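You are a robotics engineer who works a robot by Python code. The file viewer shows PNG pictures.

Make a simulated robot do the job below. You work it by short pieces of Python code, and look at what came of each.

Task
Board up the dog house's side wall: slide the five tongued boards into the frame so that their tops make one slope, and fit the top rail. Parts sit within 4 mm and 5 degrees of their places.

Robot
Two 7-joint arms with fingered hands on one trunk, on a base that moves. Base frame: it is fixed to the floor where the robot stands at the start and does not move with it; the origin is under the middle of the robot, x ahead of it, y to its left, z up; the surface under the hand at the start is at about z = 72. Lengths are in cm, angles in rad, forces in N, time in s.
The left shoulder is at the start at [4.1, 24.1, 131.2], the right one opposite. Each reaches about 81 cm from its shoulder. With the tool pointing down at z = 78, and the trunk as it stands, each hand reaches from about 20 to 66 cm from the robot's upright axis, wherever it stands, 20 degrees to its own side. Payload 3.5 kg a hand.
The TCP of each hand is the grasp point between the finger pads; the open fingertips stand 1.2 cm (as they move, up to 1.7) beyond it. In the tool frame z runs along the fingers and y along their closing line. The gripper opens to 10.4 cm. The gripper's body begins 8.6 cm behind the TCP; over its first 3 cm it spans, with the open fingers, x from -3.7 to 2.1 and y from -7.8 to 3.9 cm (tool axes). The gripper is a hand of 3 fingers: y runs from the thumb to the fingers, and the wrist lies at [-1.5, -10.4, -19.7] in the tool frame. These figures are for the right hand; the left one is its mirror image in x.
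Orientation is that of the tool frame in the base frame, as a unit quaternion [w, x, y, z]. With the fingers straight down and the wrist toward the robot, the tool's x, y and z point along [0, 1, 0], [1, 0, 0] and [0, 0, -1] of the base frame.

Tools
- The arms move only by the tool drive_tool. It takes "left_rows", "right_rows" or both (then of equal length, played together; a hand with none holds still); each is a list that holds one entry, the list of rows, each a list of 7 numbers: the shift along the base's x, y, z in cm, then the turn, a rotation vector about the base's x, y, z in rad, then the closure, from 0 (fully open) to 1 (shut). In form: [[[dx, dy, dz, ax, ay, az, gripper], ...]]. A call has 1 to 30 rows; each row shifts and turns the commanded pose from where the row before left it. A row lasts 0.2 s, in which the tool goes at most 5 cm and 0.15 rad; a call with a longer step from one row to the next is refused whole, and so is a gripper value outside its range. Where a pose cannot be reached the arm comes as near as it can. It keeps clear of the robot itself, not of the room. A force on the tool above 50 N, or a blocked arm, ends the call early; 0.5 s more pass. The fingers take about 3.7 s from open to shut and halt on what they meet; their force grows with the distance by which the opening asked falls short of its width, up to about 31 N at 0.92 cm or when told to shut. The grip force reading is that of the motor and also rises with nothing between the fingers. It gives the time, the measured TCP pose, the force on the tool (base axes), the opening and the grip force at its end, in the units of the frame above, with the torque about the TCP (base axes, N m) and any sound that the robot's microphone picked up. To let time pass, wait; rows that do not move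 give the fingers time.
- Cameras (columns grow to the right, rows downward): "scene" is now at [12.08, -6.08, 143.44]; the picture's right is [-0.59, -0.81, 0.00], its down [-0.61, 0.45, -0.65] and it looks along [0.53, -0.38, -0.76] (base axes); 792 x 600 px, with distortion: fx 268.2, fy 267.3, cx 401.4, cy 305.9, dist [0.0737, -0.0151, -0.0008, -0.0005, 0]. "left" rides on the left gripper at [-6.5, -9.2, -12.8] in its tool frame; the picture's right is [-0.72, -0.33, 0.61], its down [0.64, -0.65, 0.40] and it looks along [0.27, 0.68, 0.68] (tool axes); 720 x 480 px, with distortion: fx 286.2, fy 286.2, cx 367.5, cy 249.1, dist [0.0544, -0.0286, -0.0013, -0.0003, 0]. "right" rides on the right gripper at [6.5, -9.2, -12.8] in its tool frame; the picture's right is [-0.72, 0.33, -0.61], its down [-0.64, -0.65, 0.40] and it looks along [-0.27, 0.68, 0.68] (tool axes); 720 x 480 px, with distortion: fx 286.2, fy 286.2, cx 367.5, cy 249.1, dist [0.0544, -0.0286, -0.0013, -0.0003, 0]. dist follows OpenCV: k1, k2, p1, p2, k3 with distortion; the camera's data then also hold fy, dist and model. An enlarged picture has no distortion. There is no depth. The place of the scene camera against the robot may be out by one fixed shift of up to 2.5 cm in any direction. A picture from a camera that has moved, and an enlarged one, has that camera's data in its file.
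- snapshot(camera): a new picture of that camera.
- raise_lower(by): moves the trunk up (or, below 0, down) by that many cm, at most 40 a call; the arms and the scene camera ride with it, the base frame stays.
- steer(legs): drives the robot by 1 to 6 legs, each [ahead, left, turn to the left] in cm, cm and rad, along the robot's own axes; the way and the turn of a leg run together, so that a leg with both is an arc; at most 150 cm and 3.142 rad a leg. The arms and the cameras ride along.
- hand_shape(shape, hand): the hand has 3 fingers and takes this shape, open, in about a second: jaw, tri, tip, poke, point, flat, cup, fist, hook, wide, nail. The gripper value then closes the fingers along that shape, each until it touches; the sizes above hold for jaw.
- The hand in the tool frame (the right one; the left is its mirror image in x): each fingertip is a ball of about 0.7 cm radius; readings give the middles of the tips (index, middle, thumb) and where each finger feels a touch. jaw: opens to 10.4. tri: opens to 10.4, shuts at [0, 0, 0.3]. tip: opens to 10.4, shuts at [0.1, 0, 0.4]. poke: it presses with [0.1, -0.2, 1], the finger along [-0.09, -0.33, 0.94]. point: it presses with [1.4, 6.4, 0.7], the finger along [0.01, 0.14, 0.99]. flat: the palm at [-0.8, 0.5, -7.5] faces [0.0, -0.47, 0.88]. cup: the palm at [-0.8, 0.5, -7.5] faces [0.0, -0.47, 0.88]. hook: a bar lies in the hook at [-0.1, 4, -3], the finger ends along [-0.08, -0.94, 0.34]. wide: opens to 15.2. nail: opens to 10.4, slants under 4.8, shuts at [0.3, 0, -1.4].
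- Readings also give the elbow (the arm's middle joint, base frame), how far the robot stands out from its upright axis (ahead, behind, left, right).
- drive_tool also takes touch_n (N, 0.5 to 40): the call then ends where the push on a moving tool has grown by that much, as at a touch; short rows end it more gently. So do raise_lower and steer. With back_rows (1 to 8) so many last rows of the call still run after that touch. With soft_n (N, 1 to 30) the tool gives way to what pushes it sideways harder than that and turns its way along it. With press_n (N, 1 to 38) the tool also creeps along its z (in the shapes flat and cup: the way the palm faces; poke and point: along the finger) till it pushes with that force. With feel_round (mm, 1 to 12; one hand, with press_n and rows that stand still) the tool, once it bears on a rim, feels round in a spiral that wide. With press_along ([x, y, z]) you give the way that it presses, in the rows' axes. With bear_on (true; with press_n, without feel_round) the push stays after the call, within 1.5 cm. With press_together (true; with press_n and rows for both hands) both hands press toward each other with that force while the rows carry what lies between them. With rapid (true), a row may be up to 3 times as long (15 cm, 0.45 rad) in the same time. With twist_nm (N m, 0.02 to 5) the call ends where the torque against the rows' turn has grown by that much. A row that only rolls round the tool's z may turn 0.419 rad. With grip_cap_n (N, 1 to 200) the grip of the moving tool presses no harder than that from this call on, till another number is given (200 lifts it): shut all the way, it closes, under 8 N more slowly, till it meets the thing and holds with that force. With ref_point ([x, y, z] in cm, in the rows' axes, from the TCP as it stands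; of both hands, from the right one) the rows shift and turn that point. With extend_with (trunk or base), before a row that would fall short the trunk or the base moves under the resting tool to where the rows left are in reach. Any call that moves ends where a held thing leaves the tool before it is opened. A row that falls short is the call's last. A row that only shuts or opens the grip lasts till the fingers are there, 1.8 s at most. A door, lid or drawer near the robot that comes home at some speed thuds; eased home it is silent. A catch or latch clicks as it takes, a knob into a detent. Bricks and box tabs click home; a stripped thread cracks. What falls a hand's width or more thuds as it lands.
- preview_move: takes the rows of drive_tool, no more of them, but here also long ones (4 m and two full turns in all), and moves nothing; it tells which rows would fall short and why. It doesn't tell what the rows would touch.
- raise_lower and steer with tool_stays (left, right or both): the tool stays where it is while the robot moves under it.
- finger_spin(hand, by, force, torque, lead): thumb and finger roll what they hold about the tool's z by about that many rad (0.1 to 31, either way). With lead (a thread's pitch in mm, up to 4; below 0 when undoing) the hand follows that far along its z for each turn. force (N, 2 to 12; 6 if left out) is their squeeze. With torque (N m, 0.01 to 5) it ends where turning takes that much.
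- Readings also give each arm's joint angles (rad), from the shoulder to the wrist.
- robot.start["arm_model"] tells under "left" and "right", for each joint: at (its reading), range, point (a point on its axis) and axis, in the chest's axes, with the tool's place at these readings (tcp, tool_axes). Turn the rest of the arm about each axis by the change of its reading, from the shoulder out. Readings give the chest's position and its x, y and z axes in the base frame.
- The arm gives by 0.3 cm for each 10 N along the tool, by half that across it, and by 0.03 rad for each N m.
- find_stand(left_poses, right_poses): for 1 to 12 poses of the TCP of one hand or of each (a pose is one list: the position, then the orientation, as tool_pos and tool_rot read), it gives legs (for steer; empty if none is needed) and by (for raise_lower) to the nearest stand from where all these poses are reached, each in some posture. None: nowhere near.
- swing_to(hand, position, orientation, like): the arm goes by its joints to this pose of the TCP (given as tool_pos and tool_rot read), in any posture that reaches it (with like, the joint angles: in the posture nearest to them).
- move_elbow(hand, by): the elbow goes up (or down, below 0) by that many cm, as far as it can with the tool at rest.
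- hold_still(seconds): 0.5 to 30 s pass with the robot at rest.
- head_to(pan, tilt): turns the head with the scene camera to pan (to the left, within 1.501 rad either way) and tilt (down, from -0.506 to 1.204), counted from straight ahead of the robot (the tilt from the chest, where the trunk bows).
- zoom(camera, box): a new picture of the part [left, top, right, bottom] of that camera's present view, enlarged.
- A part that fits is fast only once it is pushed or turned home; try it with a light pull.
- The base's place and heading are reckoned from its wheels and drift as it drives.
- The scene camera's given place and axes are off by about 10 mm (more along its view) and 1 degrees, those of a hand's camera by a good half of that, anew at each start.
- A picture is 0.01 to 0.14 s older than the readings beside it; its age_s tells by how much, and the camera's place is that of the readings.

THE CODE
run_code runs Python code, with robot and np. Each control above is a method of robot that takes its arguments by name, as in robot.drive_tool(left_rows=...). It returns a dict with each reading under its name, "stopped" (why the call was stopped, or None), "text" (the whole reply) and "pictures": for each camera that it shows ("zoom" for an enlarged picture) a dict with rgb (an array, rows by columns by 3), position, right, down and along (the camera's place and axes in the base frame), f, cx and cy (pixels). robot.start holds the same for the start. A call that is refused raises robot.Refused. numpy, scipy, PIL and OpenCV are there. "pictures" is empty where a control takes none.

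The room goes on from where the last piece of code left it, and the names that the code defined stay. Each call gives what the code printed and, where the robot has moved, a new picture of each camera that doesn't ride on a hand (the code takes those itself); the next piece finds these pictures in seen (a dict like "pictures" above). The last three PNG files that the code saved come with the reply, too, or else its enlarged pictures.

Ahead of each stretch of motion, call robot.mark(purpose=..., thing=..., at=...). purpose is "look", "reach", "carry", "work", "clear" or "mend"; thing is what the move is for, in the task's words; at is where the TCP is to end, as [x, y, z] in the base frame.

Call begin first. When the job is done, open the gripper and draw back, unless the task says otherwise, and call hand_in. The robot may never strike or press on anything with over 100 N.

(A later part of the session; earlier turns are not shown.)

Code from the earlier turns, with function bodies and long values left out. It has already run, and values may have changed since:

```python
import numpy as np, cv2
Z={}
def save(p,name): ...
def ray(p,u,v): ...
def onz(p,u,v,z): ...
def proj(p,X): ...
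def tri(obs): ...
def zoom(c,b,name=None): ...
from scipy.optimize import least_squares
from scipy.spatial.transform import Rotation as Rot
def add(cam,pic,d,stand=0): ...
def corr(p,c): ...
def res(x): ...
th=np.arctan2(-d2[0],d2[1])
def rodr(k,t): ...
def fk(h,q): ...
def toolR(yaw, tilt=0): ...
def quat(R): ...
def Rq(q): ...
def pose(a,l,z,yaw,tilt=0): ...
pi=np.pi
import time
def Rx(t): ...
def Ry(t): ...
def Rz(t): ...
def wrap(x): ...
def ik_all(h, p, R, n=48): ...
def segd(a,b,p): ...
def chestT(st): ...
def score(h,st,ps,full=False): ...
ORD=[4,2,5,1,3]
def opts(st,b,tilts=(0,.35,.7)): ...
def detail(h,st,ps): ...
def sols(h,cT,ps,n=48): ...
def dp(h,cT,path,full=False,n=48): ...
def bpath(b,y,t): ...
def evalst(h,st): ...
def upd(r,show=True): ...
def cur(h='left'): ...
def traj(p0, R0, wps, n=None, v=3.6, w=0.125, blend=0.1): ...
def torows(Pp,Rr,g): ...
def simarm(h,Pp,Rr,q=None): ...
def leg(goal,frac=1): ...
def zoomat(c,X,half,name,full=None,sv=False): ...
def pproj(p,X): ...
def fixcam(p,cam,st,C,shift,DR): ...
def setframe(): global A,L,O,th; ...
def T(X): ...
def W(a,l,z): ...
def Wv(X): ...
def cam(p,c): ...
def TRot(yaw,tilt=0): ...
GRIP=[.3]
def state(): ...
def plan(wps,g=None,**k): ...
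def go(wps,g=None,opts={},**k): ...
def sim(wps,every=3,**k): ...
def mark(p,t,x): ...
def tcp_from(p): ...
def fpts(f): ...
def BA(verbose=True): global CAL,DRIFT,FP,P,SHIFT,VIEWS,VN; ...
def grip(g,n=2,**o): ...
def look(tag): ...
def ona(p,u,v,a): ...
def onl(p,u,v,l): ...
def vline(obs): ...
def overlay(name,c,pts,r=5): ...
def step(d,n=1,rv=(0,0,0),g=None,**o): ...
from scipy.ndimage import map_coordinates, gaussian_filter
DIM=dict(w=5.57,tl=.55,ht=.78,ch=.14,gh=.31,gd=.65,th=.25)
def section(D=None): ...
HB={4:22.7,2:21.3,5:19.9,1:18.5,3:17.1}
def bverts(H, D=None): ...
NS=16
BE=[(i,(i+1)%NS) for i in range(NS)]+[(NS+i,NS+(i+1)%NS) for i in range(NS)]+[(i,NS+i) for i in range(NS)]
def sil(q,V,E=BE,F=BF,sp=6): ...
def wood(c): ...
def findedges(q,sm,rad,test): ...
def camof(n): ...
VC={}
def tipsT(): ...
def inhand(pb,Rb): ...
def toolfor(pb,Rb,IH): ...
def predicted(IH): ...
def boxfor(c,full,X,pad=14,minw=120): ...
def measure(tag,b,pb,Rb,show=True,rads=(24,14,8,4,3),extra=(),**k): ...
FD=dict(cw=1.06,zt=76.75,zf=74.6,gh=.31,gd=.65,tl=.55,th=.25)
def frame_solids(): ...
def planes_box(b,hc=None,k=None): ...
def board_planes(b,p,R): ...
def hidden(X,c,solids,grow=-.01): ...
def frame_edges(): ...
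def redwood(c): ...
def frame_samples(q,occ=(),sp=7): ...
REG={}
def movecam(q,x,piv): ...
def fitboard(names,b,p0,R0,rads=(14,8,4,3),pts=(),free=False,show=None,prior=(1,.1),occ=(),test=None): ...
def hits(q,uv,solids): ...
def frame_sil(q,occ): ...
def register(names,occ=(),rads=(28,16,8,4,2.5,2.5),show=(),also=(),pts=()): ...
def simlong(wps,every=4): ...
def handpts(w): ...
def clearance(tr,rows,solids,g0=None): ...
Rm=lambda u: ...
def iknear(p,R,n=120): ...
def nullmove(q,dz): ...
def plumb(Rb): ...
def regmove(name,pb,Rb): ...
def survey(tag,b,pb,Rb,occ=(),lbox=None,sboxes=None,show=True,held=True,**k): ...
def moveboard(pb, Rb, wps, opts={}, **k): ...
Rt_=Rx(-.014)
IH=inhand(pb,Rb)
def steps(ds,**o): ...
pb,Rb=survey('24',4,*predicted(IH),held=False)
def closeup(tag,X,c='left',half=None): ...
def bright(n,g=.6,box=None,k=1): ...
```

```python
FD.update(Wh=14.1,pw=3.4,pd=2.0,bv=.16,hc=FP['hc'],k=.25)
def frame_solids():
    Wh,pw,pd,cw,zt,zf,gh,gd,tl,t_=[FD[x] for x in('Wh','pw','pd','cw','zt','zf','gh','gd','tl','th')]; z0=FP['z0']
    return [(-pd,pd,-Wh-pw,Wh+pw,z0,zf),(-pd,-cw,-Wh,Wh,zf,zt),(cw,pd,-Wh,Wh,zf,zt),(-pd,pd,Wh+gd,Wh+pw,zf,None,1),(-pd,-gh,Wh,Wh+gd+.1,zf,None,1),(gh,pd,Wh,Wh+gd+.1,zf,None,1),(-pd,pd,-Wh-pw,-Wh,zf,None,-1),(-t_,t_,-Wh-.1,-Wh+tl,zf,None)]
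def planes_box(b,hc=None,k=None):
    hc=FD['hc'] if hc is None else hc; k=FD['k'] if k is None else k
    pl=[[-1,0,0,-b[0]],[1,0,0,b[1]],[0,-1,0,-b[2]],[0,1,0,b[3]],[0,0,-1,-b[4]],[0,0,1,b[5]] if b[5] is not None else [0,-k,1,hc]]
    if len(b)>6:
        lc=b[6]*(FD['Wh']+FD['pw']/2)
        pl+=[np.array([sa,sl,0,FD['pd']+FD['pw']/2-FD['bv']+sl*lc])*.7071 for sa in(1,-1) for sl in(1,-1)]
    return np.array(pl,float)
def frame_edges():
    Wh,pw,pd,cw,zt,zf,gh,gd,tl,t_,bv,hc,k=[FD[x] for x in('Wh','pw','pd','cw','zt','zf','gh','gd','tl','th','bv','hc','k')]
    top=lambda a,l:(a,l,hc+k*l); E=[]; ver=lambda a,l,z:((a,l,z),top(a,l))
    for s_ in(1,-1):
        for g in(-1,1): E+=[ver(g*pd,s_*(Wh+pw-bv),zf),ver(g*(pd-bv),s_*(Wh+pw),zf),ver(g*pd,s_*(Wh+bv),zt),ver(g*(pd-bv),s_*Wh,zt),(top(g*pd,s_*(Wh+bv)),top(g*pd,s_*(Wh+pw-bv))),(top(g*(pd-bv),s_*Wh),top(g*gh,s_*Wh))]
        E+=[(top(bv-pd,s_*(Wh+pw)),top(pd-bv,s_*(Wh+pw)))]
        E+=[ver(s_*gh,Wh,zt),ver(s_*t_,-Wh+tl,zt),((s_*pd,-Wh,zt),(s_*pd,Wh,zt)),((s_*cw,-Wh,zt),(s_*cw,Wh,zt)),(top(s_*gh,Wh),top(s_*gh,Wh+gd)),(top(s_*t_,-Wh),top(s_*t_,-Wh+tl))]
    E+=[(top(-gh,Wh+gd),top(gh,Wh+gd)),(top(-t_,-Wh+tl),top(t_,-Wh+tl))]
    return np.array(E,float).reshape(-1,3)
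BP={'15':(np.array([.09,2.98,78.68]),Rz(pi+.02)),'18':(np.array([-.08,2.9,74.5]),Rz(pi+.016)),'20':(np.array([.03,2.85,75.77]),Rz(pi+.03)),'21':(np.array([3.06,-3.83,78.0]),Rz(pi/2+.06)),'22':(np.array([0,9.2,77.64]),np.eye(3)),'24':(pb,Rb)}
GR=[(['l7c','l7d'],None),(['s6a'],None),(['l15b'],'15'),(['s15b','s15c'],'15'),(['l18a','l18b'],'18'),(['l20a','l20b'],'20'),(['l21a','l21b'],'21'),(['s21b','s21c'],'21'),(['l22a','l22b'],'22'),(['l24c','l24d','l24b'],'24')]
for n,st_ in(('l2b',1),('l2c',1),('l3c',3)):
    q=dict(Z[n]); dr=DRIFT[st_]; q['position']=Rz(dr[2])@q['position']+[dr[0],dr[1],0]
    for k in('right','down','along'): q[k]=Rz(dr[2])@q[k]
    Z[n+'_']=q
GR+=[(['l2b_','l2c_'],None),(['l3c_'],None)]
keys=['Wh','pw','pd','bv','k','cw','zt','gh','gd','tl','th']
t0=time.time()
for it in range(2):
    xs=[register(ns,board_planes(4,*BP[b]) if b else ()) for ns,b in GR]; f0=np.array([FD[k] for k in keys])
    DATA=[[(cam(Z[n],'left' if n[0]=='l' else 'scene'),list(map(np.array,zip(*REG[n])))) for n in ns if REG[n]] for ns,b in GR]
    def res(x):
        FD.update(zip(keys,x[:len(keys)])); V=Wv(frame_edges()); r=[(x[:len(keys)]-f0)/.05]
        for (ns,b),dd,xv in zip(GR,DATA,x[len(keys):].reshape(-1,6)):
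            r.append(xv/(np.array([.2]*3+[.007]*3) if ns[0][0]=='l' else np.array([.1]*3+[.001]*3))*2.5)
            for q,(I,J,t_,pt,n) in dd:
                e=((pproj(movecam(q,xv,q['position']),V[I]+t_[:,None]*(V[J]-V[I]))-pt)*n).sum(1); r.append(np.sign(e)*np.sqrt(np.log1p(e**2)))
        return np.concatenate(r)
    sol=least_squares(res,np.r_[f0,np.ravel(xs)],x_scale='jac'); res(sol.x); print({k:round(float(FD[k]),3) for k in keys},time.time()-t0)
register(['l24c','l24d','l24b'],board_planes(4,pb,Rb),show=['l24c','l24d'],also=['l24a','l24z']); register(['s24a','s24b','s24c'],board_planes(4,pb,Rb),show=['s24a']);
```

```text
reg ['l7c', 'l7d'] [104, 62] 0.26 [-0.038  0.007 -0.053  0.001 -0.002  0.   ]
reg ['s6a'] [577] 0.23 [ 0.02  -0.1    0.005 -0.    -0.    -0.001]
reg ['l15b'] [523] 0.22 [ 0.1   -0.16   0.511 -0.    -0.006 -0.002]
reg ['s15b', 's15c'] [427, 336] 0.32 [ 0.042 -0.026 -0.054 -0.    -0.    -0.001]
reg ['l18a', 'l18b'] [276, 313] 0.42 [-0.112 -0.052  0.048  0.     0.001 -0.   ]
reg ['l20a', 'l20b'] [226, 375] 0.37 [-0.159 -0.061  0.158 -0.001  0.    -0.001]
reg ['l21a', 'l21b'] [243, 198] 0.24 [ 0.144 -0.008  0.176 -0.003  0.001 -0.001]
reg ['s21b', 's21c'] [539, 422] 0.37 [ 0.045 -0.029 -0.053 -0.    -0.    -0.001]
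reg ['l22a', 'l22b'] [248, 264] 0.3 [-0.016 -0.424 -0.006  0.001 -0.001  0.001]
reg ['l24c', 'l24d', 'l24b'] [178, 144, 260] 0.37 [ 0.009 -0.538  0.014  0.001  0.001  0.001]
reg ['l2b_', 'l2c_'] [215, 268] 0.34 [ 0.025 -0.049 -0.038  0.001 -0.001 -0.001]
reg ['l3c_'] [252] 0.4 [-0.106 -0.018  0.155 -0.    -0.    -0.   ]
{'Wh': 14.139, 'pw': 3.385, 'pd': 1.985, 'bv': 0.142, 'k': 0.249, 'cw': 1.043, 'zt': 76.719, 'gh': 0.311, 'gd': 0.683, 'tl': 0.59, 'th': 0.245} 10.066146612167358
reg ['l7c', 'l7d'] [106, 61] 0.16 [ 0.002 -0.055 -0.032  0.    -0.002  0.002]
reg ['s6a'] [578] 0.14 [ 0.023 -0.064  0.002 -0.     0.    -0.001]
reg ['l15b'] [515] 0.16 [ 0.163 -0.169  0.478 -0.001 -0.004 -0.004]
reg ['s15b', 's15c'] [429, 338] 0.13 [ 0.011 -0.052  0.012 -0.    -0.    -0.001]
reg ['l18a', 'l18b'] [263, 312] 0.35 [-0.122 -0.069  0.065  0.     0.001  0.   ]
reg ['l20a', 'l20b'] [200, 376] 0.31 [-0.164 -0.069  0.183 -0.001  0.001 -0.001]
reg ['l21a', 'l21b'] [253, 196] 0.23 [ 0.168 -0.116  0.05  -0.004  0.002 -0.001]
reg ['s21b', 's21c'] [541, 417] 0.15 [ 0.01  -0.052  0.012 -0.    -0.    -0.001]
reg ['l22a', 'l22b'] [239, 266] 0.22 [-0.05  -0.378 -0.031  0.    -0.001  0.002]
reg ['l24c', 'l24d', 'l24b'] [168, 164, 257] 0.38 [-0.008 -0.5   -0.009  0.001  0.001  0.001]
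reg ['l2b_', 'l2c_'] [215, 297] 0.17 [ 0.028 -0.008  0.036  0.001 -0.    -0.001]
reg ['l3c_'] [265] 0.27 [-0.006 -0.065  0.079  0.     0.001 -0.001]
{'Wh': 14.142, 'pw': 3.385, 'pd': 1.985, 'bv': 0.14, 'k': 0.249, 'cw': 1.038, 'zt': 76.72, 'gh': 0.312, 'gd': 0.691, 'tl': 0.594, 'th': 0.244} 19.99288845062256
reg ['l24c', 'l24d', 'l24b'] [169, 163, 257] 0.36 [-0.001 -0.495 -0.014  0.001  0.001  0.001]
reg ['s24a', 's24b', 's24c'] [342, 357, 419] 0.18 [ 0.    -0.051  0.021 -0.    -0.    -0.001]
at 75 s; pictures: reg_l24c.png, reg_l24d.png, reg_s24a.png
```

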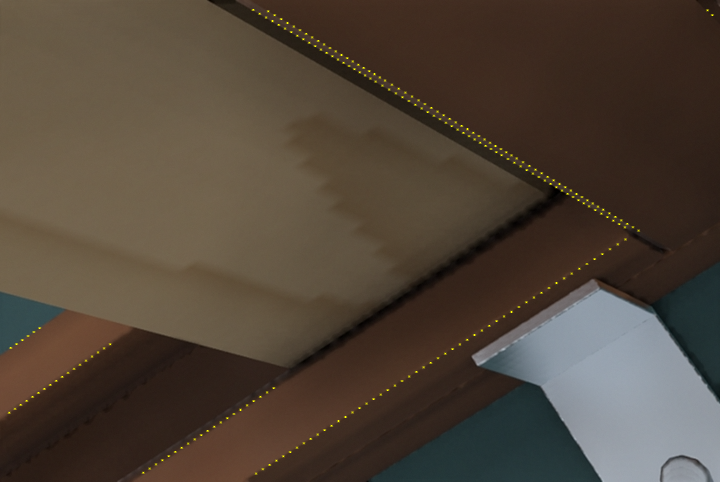

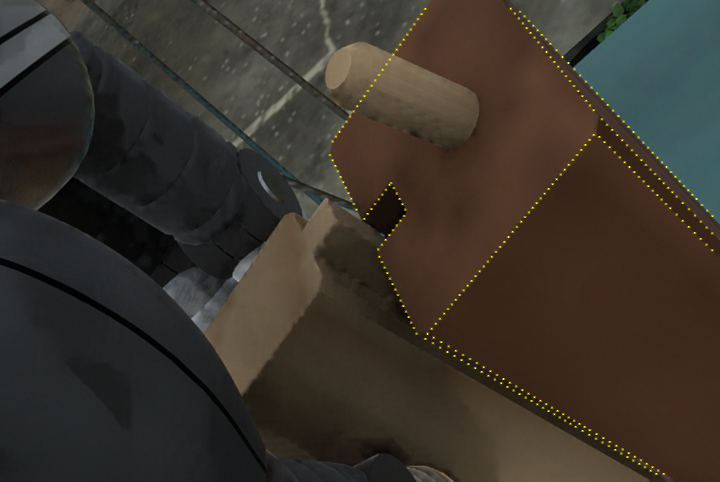

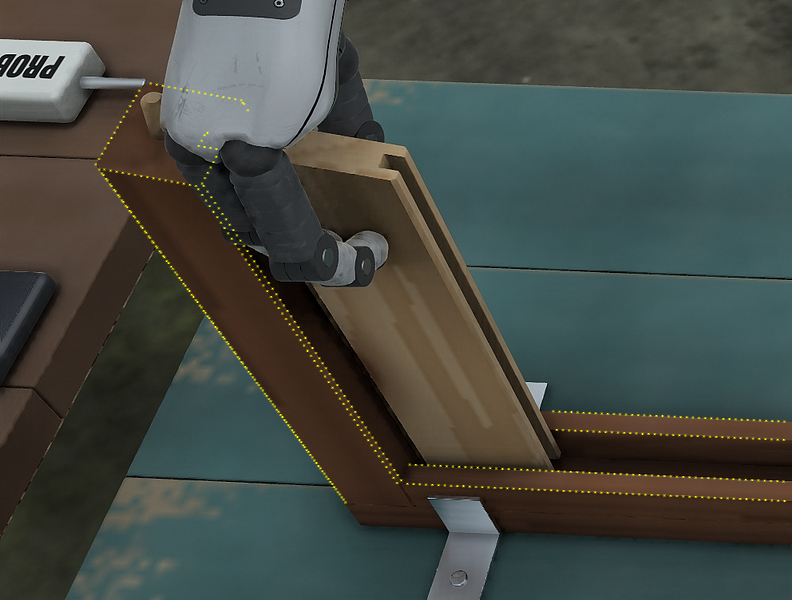

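```python
DIM.update(tl=.594,gh=.312,gd=.69,th=.245,ht=.79,ch=.14)
def board_planes(b,p,R):
    w,tl,ht,ch,gh,gd,t_=[DIM[k] for k in('w','tl','ht','ch','gh','gd','th')]; out=[]
    for i,bx in enumerate([(-ht,ht,-w/2+gd,w/2,0,None),(-ht,-gh,-w/2,0,0,None),(gh,ht,-w/2,0,0,None),(-t_,t_,0,w/2+tl,0,None)]):
        pl=planes_box(bx,HB[b],.25)
        if i<3: pl=np.vstack([pl]+[np.array([sa,sl,0,ht+w/2-ch])*.7071 for sa in(1,-1) for sl in(1,-1)])
        n=pl[:,:3]@R.T; out.append(np.c_[n,pl[:,3]+n@p])
    return out
def edge_samples(q,V,E,so,occ,sp=6):
    c=T(q['position']); Hh,Ww=q['rgb'].shape[:2]; uv=pproj(q,V); out=[]
    for i,j in E:
        d=uv[j]-uv[i]; ln=np.linalg.norm(d)
        if ln<6: continue
        n=np.array([-d[1],d[0]])/ln; k=min(max(1,int(ln/sp)),300); ts=(np.arange(k)+.5)/k; X=V[i]+ts[:,None]*(V[j]-V[i]); pt=pproj(q,X)
        ok=(pt>8).all(1)&(pt<[Ww-8,Hh-8]).all(1)&~hidden(T(X),c,so,-.003)&~hidden(T(X),c,occ,.03)
        out+=[(i,j,t,p_,n) for t,p_ in zip(ts[ok],pt[ok])]
    return out
def woodish(c): return (c[...,0]>28)&(c[...,0]>1.22*c[...,2])&(c[...,1]>.7*c[...,0])&(c[...,0]>c[...,1])
FITM={}
def fitboard(names,b,p0,R0,rads=(20,12,7,4,2.5,2.5),pts=(),free=False,show=None,prior=(1,.1),occ=()):
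    x=np.zeros(7); qs=[camof(n) for n in names]; so=[planes_box(bx) for bx in frame_solids()]+list(occ)
    def PR(x): return p0+x[:3],Rot.from_rotvec(x[3:6]).as_matrix()@R0
    def Vs(x): p,R=PR(x); return Wv(p+bverts(HB[b]+x[6]*free)@R.T)
    def res(x,M,sc):
        V=Vs(x); r=[np.zeros(0)]
        for q,m in zip(qs,M):
            if m: I,J,t,pt,n=map(np.array,zip(*m)); r.append(((pproj(q,V[I]+t[:,None]*(V[J]-V[I]))-pt)*n).sum(1))
        e=np.concatenate(r); r=[x/([prior[0]]*3+[prior[1]]*3+[.3]),np.sign(e)*sc*np.sqrt(np.log1p((e/sc)**2))]
        for n,i,uv in pts: r.append((pproj(camof(n),V[np.atleast_1d(i)].mean(0))[0]-uv))
        return np.concatenate(r)
    def vis(q,sp=6):
        V=Vs(x); sm=sil(q,V,sp=sp)
        if not sm: return sm
        h=hidden(T(np.array([V[i]+t*(V[j]-V[i]) for i,j,t,_,_ in sm])),T(q['position']),so,.03); return [s_ for s_,k in zip(sm,h) if not k]
    alle=lambda q,sp=6:edge_samples(q,Vs(x),BE,board_planes(b,*PR(x)),so,sp)
    M=[[]]*len(qs)
    if pts: x=least_squares(res,x,args=(M,1)).x
    for rad in rads:
        M=[findedges(q,vis(q),rad,lambda i,o:wood(i)&~wood(o)) if rad>3 else findedges(q,alle(q),rad,lambda i,o:woodish(i)|woodish(o)) for q in qs]
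        x=least_squares(res,x,args=(M,max(rad/4,.7))).x
    e=res(x,M,99)[7:]; p,R=PR(x)
    print('n',[len(m) for m in M],'med err',np.median(abs(e)).round(2),'H',round(HB[b]+x[6],2),'foot',p,'top',p+R[:,2]*(HB[b]+x[6]),'tongue dir',R[:,1],'up',R[:,2])
    for n,q,m in zip(names,qs,M):
        FITM[n]=m
        if show and n in show:
            im=(255*(q['rgb']/255.)**.75).astype(np.uint8)
            for s_ in alle(q,8): cv2.circle(im,tuple(np.round(s_[3]*16).astype(int)),6,(255,0,0),-1,cv2.LINE_AA,4)
            for s_ in frame_samples(q,board_planes(b,p,R)+list(occ),10): cv2.circle(im,tuple(np.round(s_[3]*16).astype(int)),6,(255,255,0),-1,cv2.LINE_AA,4)
            save(im,'fit_'+n)
    if free: FITM['H']=HB[b]+x[6]
    return p,R
for b in ('15','18','20','21','22'):
    o=board_planes(4,*BP[b]); register(['s'+b+'b','s'+b+'c'],o,also=['s'+b+'a'])
register(['l15b'],board_planes(4,*BP['15']),also=['l15a'])
dk=['w','tl','ht','ch','gh','gd','th']; bs=['15','18','20','21','22']
for it in range(2):
    for b in bs: BP[b]=fitboard(['l'+b+'a','s'+b+'a'],4,*BP[b])
    d0=np.array([DIM[k] for k in dk]+[HB[4]]); DATA={n:list(map(np.array,zip(*FITM[n]))) for b in bs for n in('l'+b+'a','s'+b+'a')}
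    def res(x):
        D=dict(zip(dk,x[:7])); r=[(x[:8]-d0)/.05]
        for b,xv in zip(bs,x[8:].reshape(-1,6)):
            V=Wv(BP[b][0]+xv[:3]+bverts(x[7],D)@(Rot.from_rotvec(xv[3:]).as_matrix()@BP[b][1]).T)
            for nn in('l'+b+'a','s'+b+'a'):
                I,J,t_,pt,n=DATA[nn]; e=((pproj(VC[nn],V[I]+t_[:,None]*(V[J]-V[I]))-pt)*n).sum(1); r.append(np.sign(e)*np.sqrt(np.log1p(e**2)))
        return np.concatenate(r)
    sol=least_squares(res,np.r_[d0,np.zeros(6*len(bs))],x_scale='jac'); DIM.update(zip(dk,map(float,sol.x[:7]))); HB[4]=sol.x[7]; print(sol.x[:8])
def report(b,pb,Rb):
    V=pb+bverts(HB[b])@Rb.T; print('tongue tip foot',V[[7,8]].mean(0),'top',V[[23,24]].mean(0),'groove foot',V[[1,14]].mean(0),'top',V[[17,30]].mean(0))
pb,Rb=fitboard(['l24c','l24d','l24a','s24a'],4,pb,Rb,show=['l24c','l24d','s24a']); report(4,pb,Rb)
```

```text
reg ['s15b', 's15c'] [431, 339] 0.14 [ 0.01  -0.055  0.016 -0.    -0.    -0.001]
reg ['s18b', 's18c'] [496, 374] 0.17 [-0.    -0.053  0.018 -0.    -0.    -0.001]
reg ['s20b', 's20c'] [397, 378] 0.17 [ 0.009 -0.064  0.012 -0.    -0.    -0.001]
reg ['s21b', 's21c'] [543, 419] 0.16 [ 0.007 -0.055  0.016 -0.    -0.    -0.001]
reg ['s22b', 's22c'] [440, 413] 0.18 [ 0.004 -0.053  0.014 -0.    -0.    -0.001]
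reg ['l15b'] [514] 0.16 [ 0.169 -0.169  0.478 -0.001 -0.004 -0.004]
n [403, 307] med err 0.25 H 22.75 foot [ 0.166  3.009 78.635] top [  0.187   3.068 101.385] tongue dir [ 0.014 -1.     0.003] up [0.001 0.003 1.   ]
n [319, 355] med err 0.27 H 22.75 foot [-0.004  2.962 74.449] top [-0.053  2.938 97.199] tongue dir [ 0.015 -1.    -0.001] up [-0.002 -0.001  1.   ]
n [401, 370] med err 0.26 H 22.75 foot [ 0.052  2.86  75.776] top [ 0.057  3.004 98.525] tongue dir [ 0.024 -1.     0.006] up [0.    0.006 1.   ]
n [458, 430] med err 0.29 H 22.75 foot [ 3.08  -3.785 77.988] top [  3.38   -4.029 100.735] tongue dir [-0.998 -0.056  0.013] up [ 0.013 -0.011  1.   ]
n [439, 474] med err 0.23 H 22.75 foot [ 0.085  9.228 77.682] top [  0.017   9.328 100.431] tongue dir [ 0.013  1.    -0.004] up [-0.003  0.004  1.   ]
[ 5.599  0.583  0.795  0.15   0.31   0.715  0.244 22.641]
n [406, 369] med err 0.28 H 22.64 foot [ 0.173  3.002 78.631] top [  0.147   3.064 101.272] tongue dir [ 0.016 -1.     0.003] up [-0.001  0.003  1.   ]
n [318, 358] med err 0.24 H 22.64 foot [-0.014  2.956 74.527] top [-0.031  2.952 97.168] tongue dir [ 0.011 -1.    -0.   ] up [-0.001 -0.     1.   ]
n [406, 371] med err 0.21 H 22.64 foot [ 0.033  2.848 75.891] top [ 0.059  3.003 98.532] tongue dir [ 0.017 -1.     0.007] up [0.001 0.007 1.   ]
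n [460, 431] med err 0.26 H 22.64 foot [ 3.086 -3.79  78.091] top [  3.388  -4.035 100.729] tongue dir [-0.998 -0.054  0.013] up [ 0.013 -0.011  1.   ]
n [441, 471] med err 0.22 H 22.64 foot [ 0.048  9.207 77.795] top [  0.016   9.325 100.435] tongue dir [ 0.016  1.    -0.005] up [-0.001  0.005  1.   ]
[ 5.6    0.583  0.796  0.151  0.309  0.715  0.244 22.607]
n [162, 115, 177, 376] med err 0.15 H 22.61 foot [-0.008 10.75  75.273] top [-0.048 10.754 97.881] tongue dir [-0.011  1.    -0.   ] up [-0.002  0.     1.   ]
tongue tip foot [-0.047 14.133 75.273] top [-0.088 14.137 98.726] groove foot [ 0.023  7.95  75.274] top [-0.015  7.954 97.181]
at 75 s; pictures: fit_l24c.png, fit_l24d.png, fit_s24a.png
```

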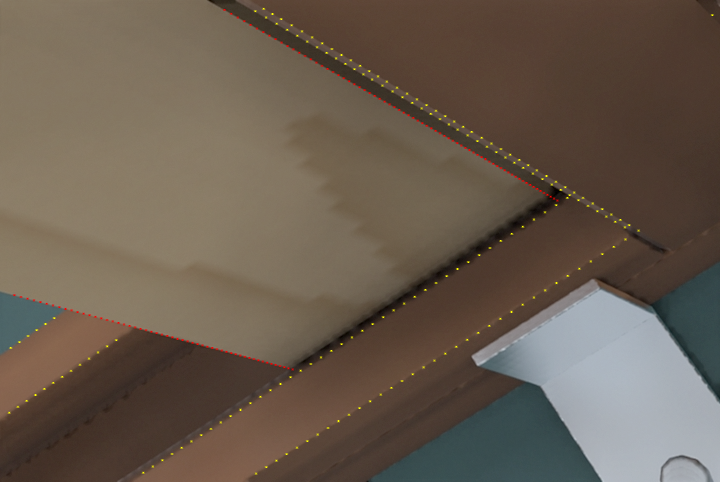

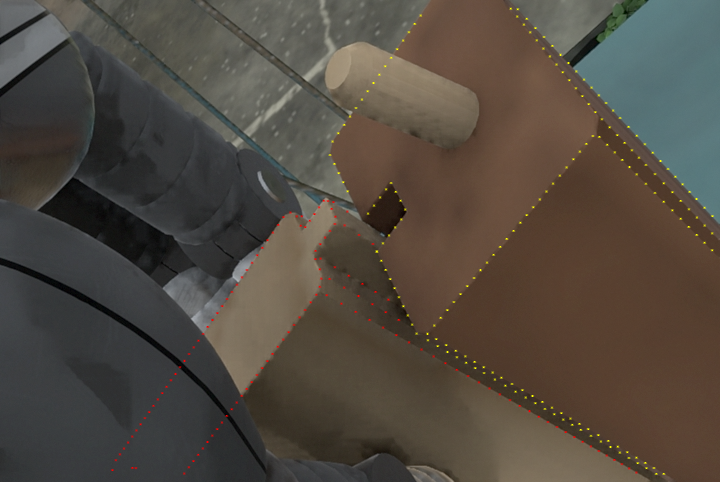

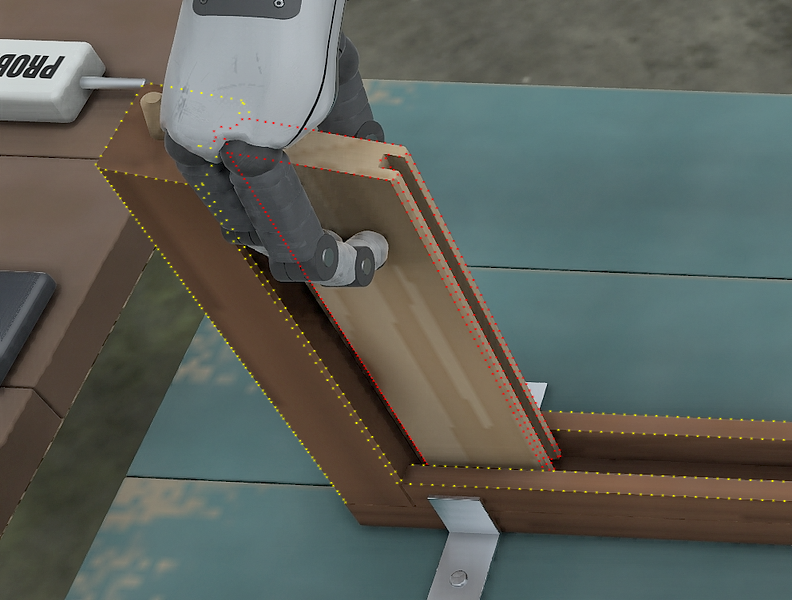

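```python
HB.update({b:HB[4]-1.4*k for k,b in enumerate(ORD)})
def survey(tag,b,pb,Rb,occ=(),lz=(),show=True,held=False,sbox=None,**k):
    look(tag); V=pb+bverts(HB[b])@Rb.T; ln=['l'+tag+'a']; sn=['s'+tag+x for x in 'abc']
    Z[ln[0]]=zoom('left',boxfor('left',Z['l'+tag],V,25)); Z['l'+tag+'b']=zoom('left',[0,0,720,480])
    for x,(X,h) in zip('cdef',lz): zoomat('left',Wv(X),h,'l'+tag+x,Z['l'+tag]); ln.append('l'+tag+x)
    for n,bx in zip(sn,[sbox or boxfor('scene',Z['s'+tag],V),[222,292,354,392],[300,300,432,400]]): Z[n]=zoom('scene',bx)
    o=board_planes(b,pb,Rb)+list(occ)
    register(ln+['l'+tag+'b'],o); register(sn,o)
    if held: pb,Rb=regmove(ln[0],pb,Rb)
    pb,Rb=fitboard(ln+[sn[0]],b,pb,Rb,show=(ln[-2:]+[sn[0]]) if show else None,occ=occ,**k)
    print('tips in board frame',((regmove(ln[0],tipsT(),Rb)[0]-pb)@Rb).round(2).tolist()); report(b,pb,Rb)
    return pb,Rb
IH=inhand(pb,Rb)
r=steps([(.04,-.03,0),(.04,0,0),(0,0,0),(0.01,.1,0),(0.01,.15,0),(0,.15,0),(0,.15,0),(0,.12,0),(0,0,0),(0,0,0)],touch_n=2.5)
LZ=[((0,11,77),60),((0,14.5,98),100)]
pb,Rb=survey('25',4,*predicted(IH),lz=LZ)
```

```text
t 77.2 stop stopped in row 7 (left hand): the force on the tool changed by as much as was asked; the commanded pose now lies on the row's line, as far along as the tool got | tcp [-0.255 11.39  93.82 ] y [-1.     0.008 -0.004] z [ 0.004 -0.005 -1.   ] 
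 F [-0.349  0.091 -0.7  ] M [ 0.022  0.029 -0.05 ] w 0.97 gf 11.9 tips [[-0.6, 1.04, 0.4], [1.1, 1.13, 0.37], [-0.07, -1.48, 0.29]] 
 q [0.782, 1.283, -1.065, 1.332, 1.763, -1.765, -2.609] elbow [-13.  21. 124.] chest [12.92, -28.17, 131.16]
 touch [[-0.62, 0.64, 0.38], [1.08, 0.6, 0.42], [-0.01, -1.05, 0.29]] mean F None None
reg ['l25a', 'l25c', 'l25d', 'l25b'] [280, 215, 157, 255] 0.35 [-0.007 -0.49  -0.017  0.001  0.001  0.002]
reg ['s25a', 's25b', 's25c'] [346, 366, 414] 0.2 [-0.001 -0.059  0.019 -0.    -0.    -0.001]
n [174, 161, 112, 374] med err 0.15 H 22.61 foot [ 0.012 10.738 75.3  ] top [ 0.002 10.848 97.907] tongue dir [-0.013  1.    -0.005] up [-0.     0.005  1.   ]
tips in board frame [[-1.29, 0.69, 18.11], [-1.42, -1.01, 18.13], [1.22, 0.11, 18.22]]
tongue tip foot [-0.03  14.121 75.283] top [-0.041 14.235 98.736] groove foot [ 0.048  7.938 75.313] top [ 0.037  8.045 97.22 ]
at 77 s; pictures: scene, fit_l25c.png, fit_l25d.png, fit_s25a.png
```

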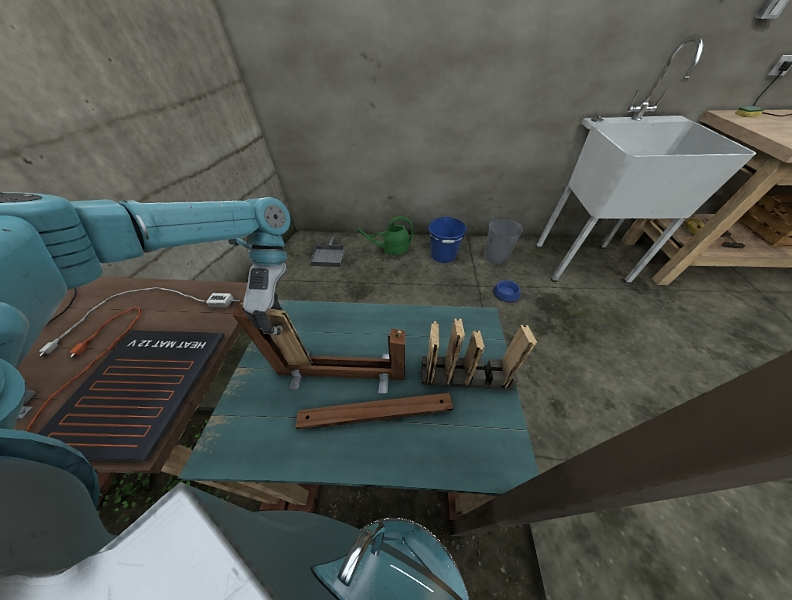

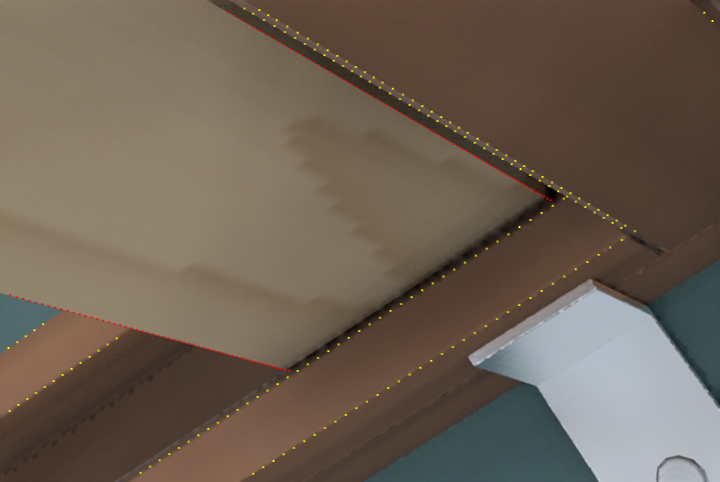

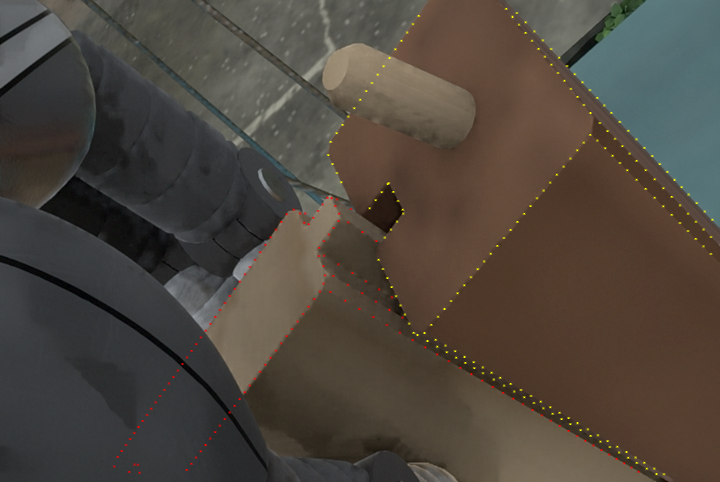

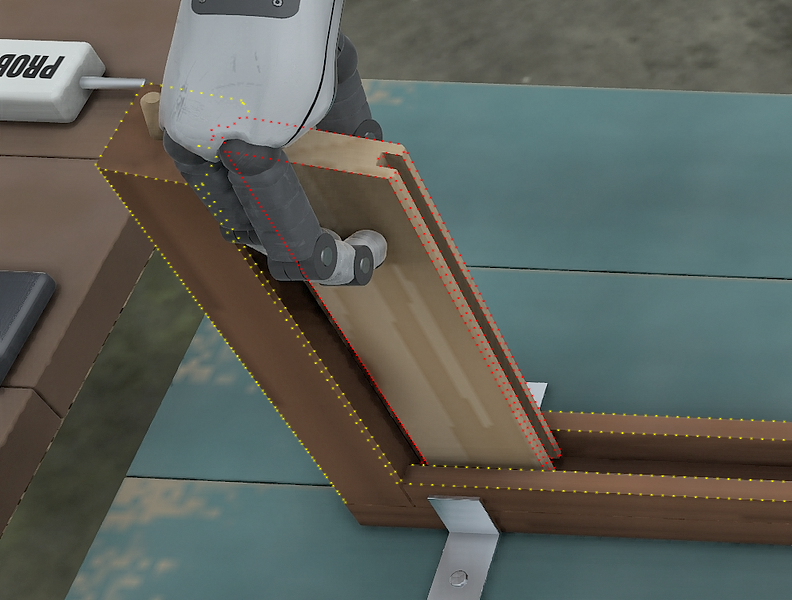

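```python
IH=inhand(pb,Rb)
r=steps([(.05,0,0),(0.0,.1,0),(0.0,.1,0),(0,.1,0),(0,0,0),(0,0,0),(0,0,0)],touch_n=8)
pb,Rb=survey('26',4,*predicted(IH),lz=LZ)
```

```text
t 78.7 stop None | tcp [-0.239 11.893 93.68 ] y [-1.     0.008 -0.004] z [ 0.004 -0.005 -1.   ] 
 F [ 0.414 -0.28  -0.1  ] M [-0.019 -0.007  0.02 ] w 0.97 gf 11.8 tips [[-0.6, 1.04, 0.4], [1.1, 1.13, 0.37], [-0.07, -1.48, 0.29]] 
 q [0.777, 1.288, -1.065, 1.326, 1.763, -1.763, -2.621] elbow [-13.  21. 124.] chest [12.92, -28.16, 131.16]
 touch [[-0.65, 0.57, 0.42], [1.1, 0.59, 0.37], [0.03, -1.01, 0.26]] mean F [-0.214  0.497 -1.14 ] None
reg ['l26a', 'l26c', 'l26d', 'l26b'] [283, 230, 162, 262] 0.32 [-0.028 -0.475  0.027  0.001  0.001  0.003]
reg ['s26a', 's26b', 's26c'] [332, 356, 425] 0.19 [ 0.001 -0.049  0.015 -0.    -0.    -0.001]
n [71, 70, 26, 199] med err 0.44 H 22.61 foot [ 0.723 11.794 75.248] top [-0.012 11.012 97.829] tongue dir [0.058 0.998 0.036] up [-0.033 -0.035  0.999]
tips in board frame [[-1.48, 0.75, 18.1], [-1.48, -0.95, 18.19], [1.07, 0.36, 18.15]]
tongue tip foot [ 0.919 15.169 75.371] top [ 0.156 14.358 98.797] groove foot [ 0.561  9.    75.146] top [-0.151  8.243 97.028]
at 79 s; pictures: scene, fit_l26c.png, fit_l26d.png, fit_s26a.png
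```

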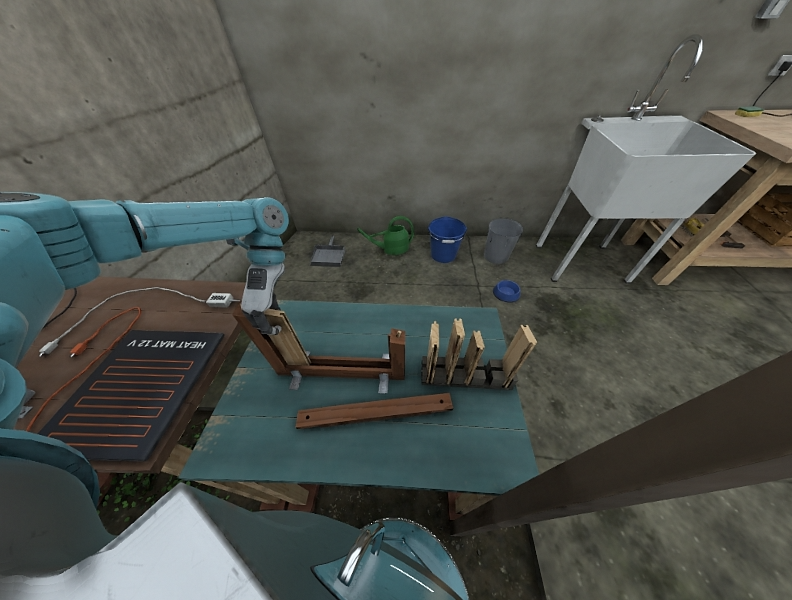

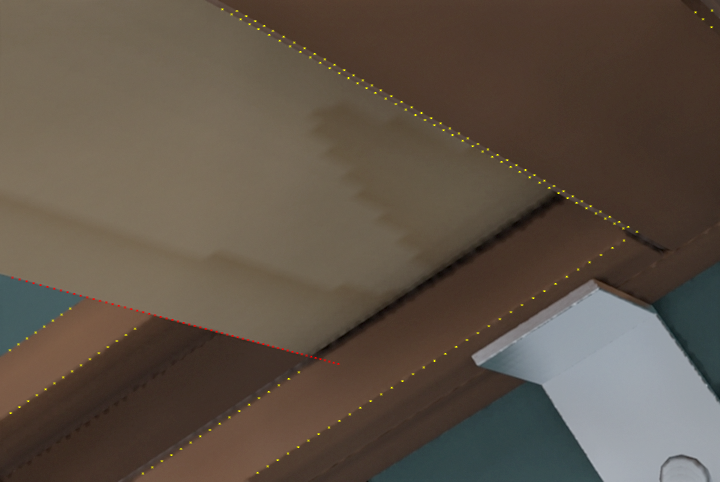

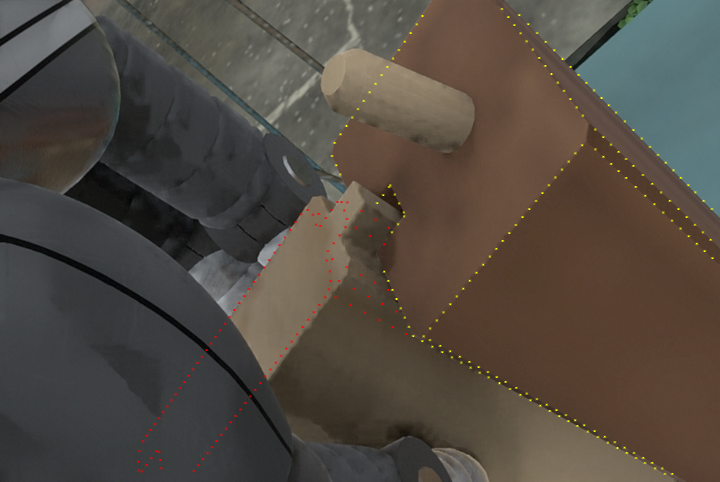

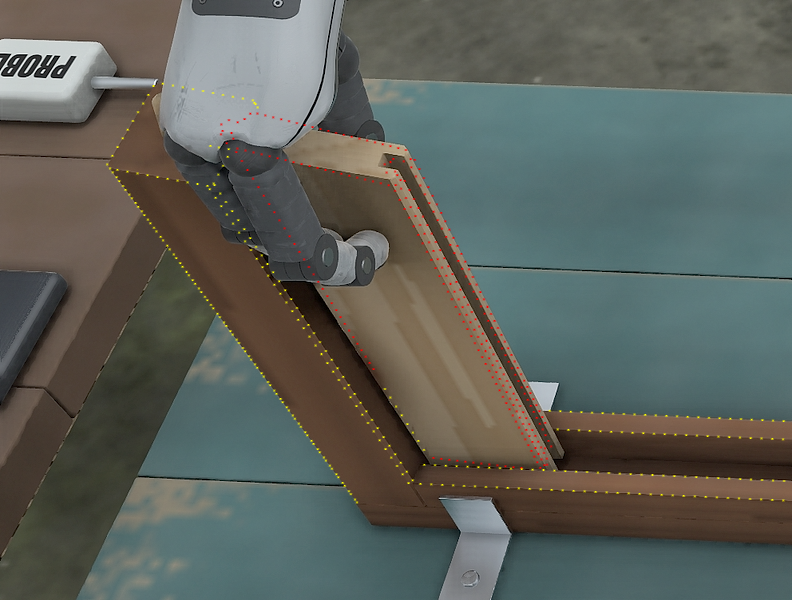

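```python
FINE=dict(rads=(3,3,3,2.5),prior=(.1,.005))
pb,Rb=fitboard(['l26a','l26c','l26d','s26a'],4,*predicted(IH),**FINE); report(4,pb,Rb)
assert abs(pb[0])<.12 and pb[1]>11.0
IH=inhand(pb,Rb); dz=pb[2]-74.55
r=steps([(0,.05,-.15),(0,.05,-.15),(0,.03,-(dz-.3)/2),(0,0,-(dz-.3)/2),(0,0,-.08),(0,0,-.08),(0,0,0),(0,0,0)],touch_n=4)
pb,Rb=survey('27',4,*predicted(IH),lz=LZ,**FINE)
```

```text
n [71, 75, 18, 379] med err 0.14 H 22.61 foot [ 0.027 11.163 75.161] top [ 0.052 11.264 97.768] tongue dir [-0.011  1.    -0.004] up [0.001 0.004 1.   ]
tongue tip foot [-0.01  14.546 75.146] top [ 0.017 14.651 98.599] groove foot [ 0.057  8.363 75.173] top [ 0.082  8.461 97.08 ]
t 80.7 stop None | tcp [-0.231 11.811 93.03 ] y [-1.     0.008 -0.004] z [ 0.004 -0.005 -1.   ] 
 F [-1.297  0.081  0.2  ] M [-0.019  0.025 -0.01 ] w 0.97 gf 12.9 tips [[-0.6, 1.04, 0.4], [1.1, 1.13, 0.37], [-0.07, -1.48, 0.29]] 
 q [0.768, 1.276, -1.068, 1.306, 1.756, -1.752, -2.635] elbow [-13.  22. 124.] chest [12.91, -28.17, 131.16]
 touch [[-0.59, 0.61, 0.42], [1.08, 0.58, 0.43], [-0.07, -0.96, 0.33]] mean F [ 0.143 -0.384  0.1  ] None
reg ['l27a', 'l27c', 'l27d', 'l27b'] [286, 218, 146, 278] 0.32 [ 0.001 -0.41   0.065 -0.    -0.     0.004]
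reg ['s27a', 's27b', 's27c'] [332, 359, 421] 0.19 [-0.004 -0.051  0.025 -0.    -0.    -0.001]
n [32, 1, 40, 210] med err 0.22 H 22.61 foot [ 0.025 11.026 74.522] top [ 0.071 11.088 97.129] tongue dir [-0.011  1.    -0.003] up [0.002 0.003 1.   ]
tips in board frame [[-1.28, 0.9, 18.16], [-1.4, -0.8, 18.2], [1.23, 0.33, 18.29]]
tongue tip foot [-0.013 14.409 74.512] top [ 0.034 14.473 97.965] groove foot [ 0.057  8.226 74.529] top [ 0.101  8.286 96.436]
at 81 s; pictures: scene, fit_l27c.png, fit_l27d.png, fit_s27a.png
```

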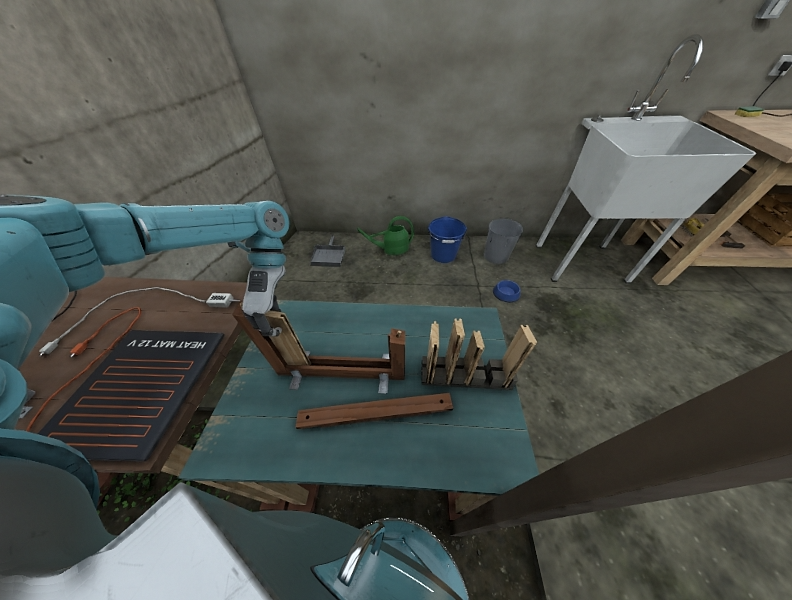

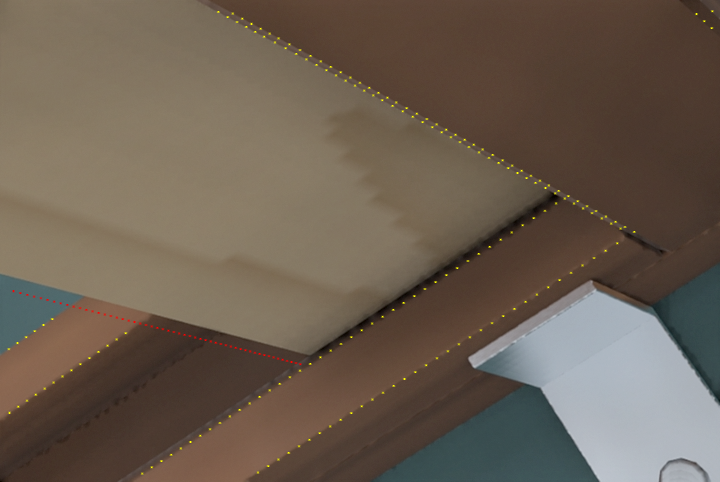

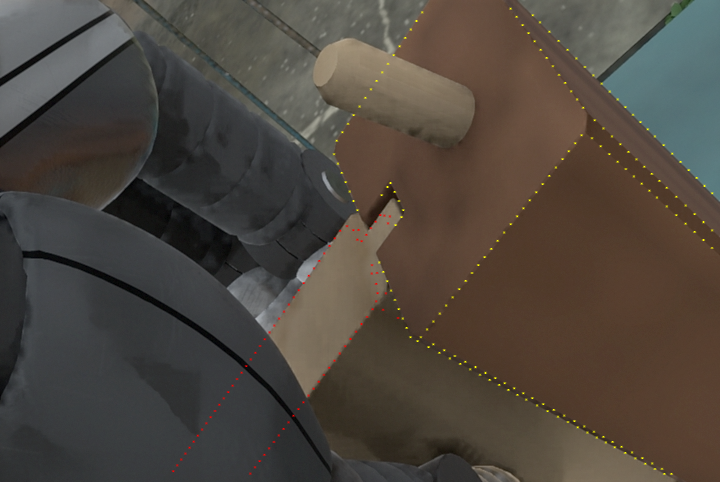

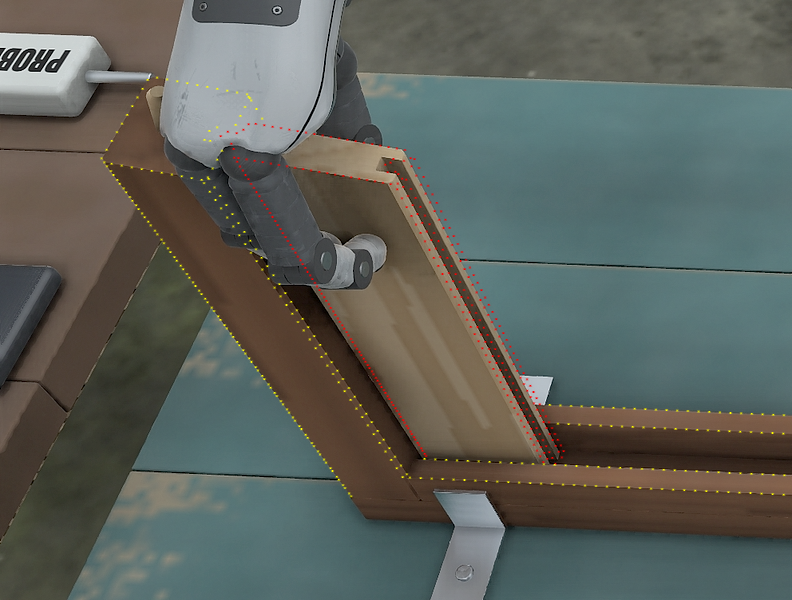

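```python
from scipy.optimize import minimize
def coarse(names,b,pb,Rb,occ=(),rng=(.25,.4,.3),rot=(.015,.015,.03),N=2500):
    so=[planes_box(bx) for bx in frame_solids()]+list(occ); V=Wv(pb+bverts(HB[b])@Rb.T); D=[]; piv=pb+Rb[:,2]*HB[b]*.7
    for n in names:
        q=camof(n); sm=edge_samples(q,V,BE,board_planes(b,pb,Rb),so,9)
        if not sm: continue
        I,J,t_,pt,nn=map(np.array,zip(*sm)); X=T(V[I]+t_[:,None]*(V[J]-V[I]))-piv
        im=np.sqrt(gaussian_filter(q['rgb'].astype(float),(.9,.9,0))); gy,gx=np.gradient(im,axis=(0,1))
        msk=cv2.dilate(woodish(gaussian_filter(q['rgb'].astype(float),(1,1,0))).astype(np.uint8),np.ones((5,5)))
        ang=np.round(np.arctan2(nn[:,1],nn[:,0])%pi/(pi/8)).astype(int)%8
        G=np.array([np.minimum(np.linalg.norm(gx*np.cos(k*pi/8)+gy*np.sin(k*pi/8),axis=2),.5)*msk for k in range(8)])
        D.append((q,X,ang,{s_:gaussian_filter(G,(0,s_,s_)) for s_ in(3,1)},np.where(J-I==NS,1,2.)))
    def sc(x,s_):
        R=Rot.from_rotvec(x[3:]).as_matrix(); tot=0
        for q,X,ang,G,wt in D:
            uv=pproj(q,Wv(piv+x[:3]+X@R.T)); tot+=(wt*map_coordinates(G[s_],[ang,uv[:,1],uv[:,0]],order=1)).sum()
        return -tot
    S_=np.array(list(rng)+list(rot)); rs=np.random.RandomState(0); C=rs.uniform(-1,1,(N,6))*S_; C[:,3:]*=rs.rand(N,1); v=np.array([sc(x,3) for x in C]); best=[]
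    for i in np.argsort(v)[:8]:
        x=C[i]/S_
        for s_ in(3,1):
            f=lambda y:sc(y*S_,s_)*(1-.004*(y**2).sum())
            o=minimize(f,x,method='Nelder-Mead',options=dict(maxfev=250,initial_simplex=np.vstack([x,x+np.eye(6)*.08*s_]))); x=o.x
        best.append((o.fun,x*S_))
    x=min(best,key=lambda z:z[0])[1]; R=Rot.from_rotvec(x[3:]).as_matrix()
    return piv+x[:3]+R@(pb-piv),R@Rb
def survey(tag,b,pb,Rb,occ=(),lz=(),show=True,held=False,sbox=None,free=False,**k):
    look(tag); V=pb+bverts(HB[b])@Rb.T; ln=['l'+tag+'a']; sn=['s'+tag+x for x in 'abc']
    Z[ln[0]]=zoom('left',boxfor('left',Z['l'+tag],V,25)); Z['l'+tag+'b']=zoom('left',[0,0,720,480])
    for x,(X,h) in zip('cdef',lz): zoomat('left',Wv(X),h,'l'+tag+x,Z['l'+tag]); ln.append('l'+tag+x)
    for n,bx in zip(sn,[sbox or boxfor('scene',Z['s'+tag],V),[222,292,354,392],[300,300,432,400]]): Z[n]=zoom('scene',bx)
    o=board_planes(b,pb,Rb)+list(occ)
    register(ln+['l'+tag+'b'],o); register(sn,o)
    if held: pb,Rb=regmove(ln[0],pb,Rb)
    pb,Rb=coarse(ln+[sn[0]],b,pb,Rb,occ,**k)
    pb,Rb=fitboard(ln+[sn[0]],b,pb,Rb,show=(ln[-2:]+[sn[0]]) if show else None,occ=occ,rads=(3,2.5,2.5),prior=(.15,.01),free=free)
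    print('tips in board frame',((regmove(ln[0],tipsT(),Rb)[0]-pb)@Rb).round(2).tolist()); report(b,pb,Rb)
    return pb,Rb
t0=time.time(); pb,Rb=survey('27',4,*predicted(IH),lz=LZ); print(time.time()-t0)
```

```text
reg ['l27a', 'l27c', 'l27d', 'l27b'] [285, 227, 152, 277] 0.32 [ 0.002 -0.409  0.064 -0.    -0.     0.004]
reg ['s27a', 's27b', 's27c'] [332, 353, 419] 0.2 [-0.004 -0.051  0.025 -0.    -0.    -0.001]
n [85, 74, 52, 362] med err 0.16 H 22.61 foot [ 0.017 11.269 74.585] top [ 0.067 11.336 97.192] tongue dir [-0.009  1.    -0.003] up [0.002 0.003 1.   ]
tips in board frame [[-1.28, 0.65, 18.1], [-1.4, -1.05, 18.13], [1.23, 0.09, 18.23]]
tongue tip foot [-0.013 14.652 74.575] top [ 0.039 14.721 98.028] groove foot [ 0.042  8.469 74.593] top [ 0.091  8.534 96.5  ]
9.163192510604858
at 81 s; pictures: fit_l27c.png, fit_l27d.png, fit_s27a.png
```

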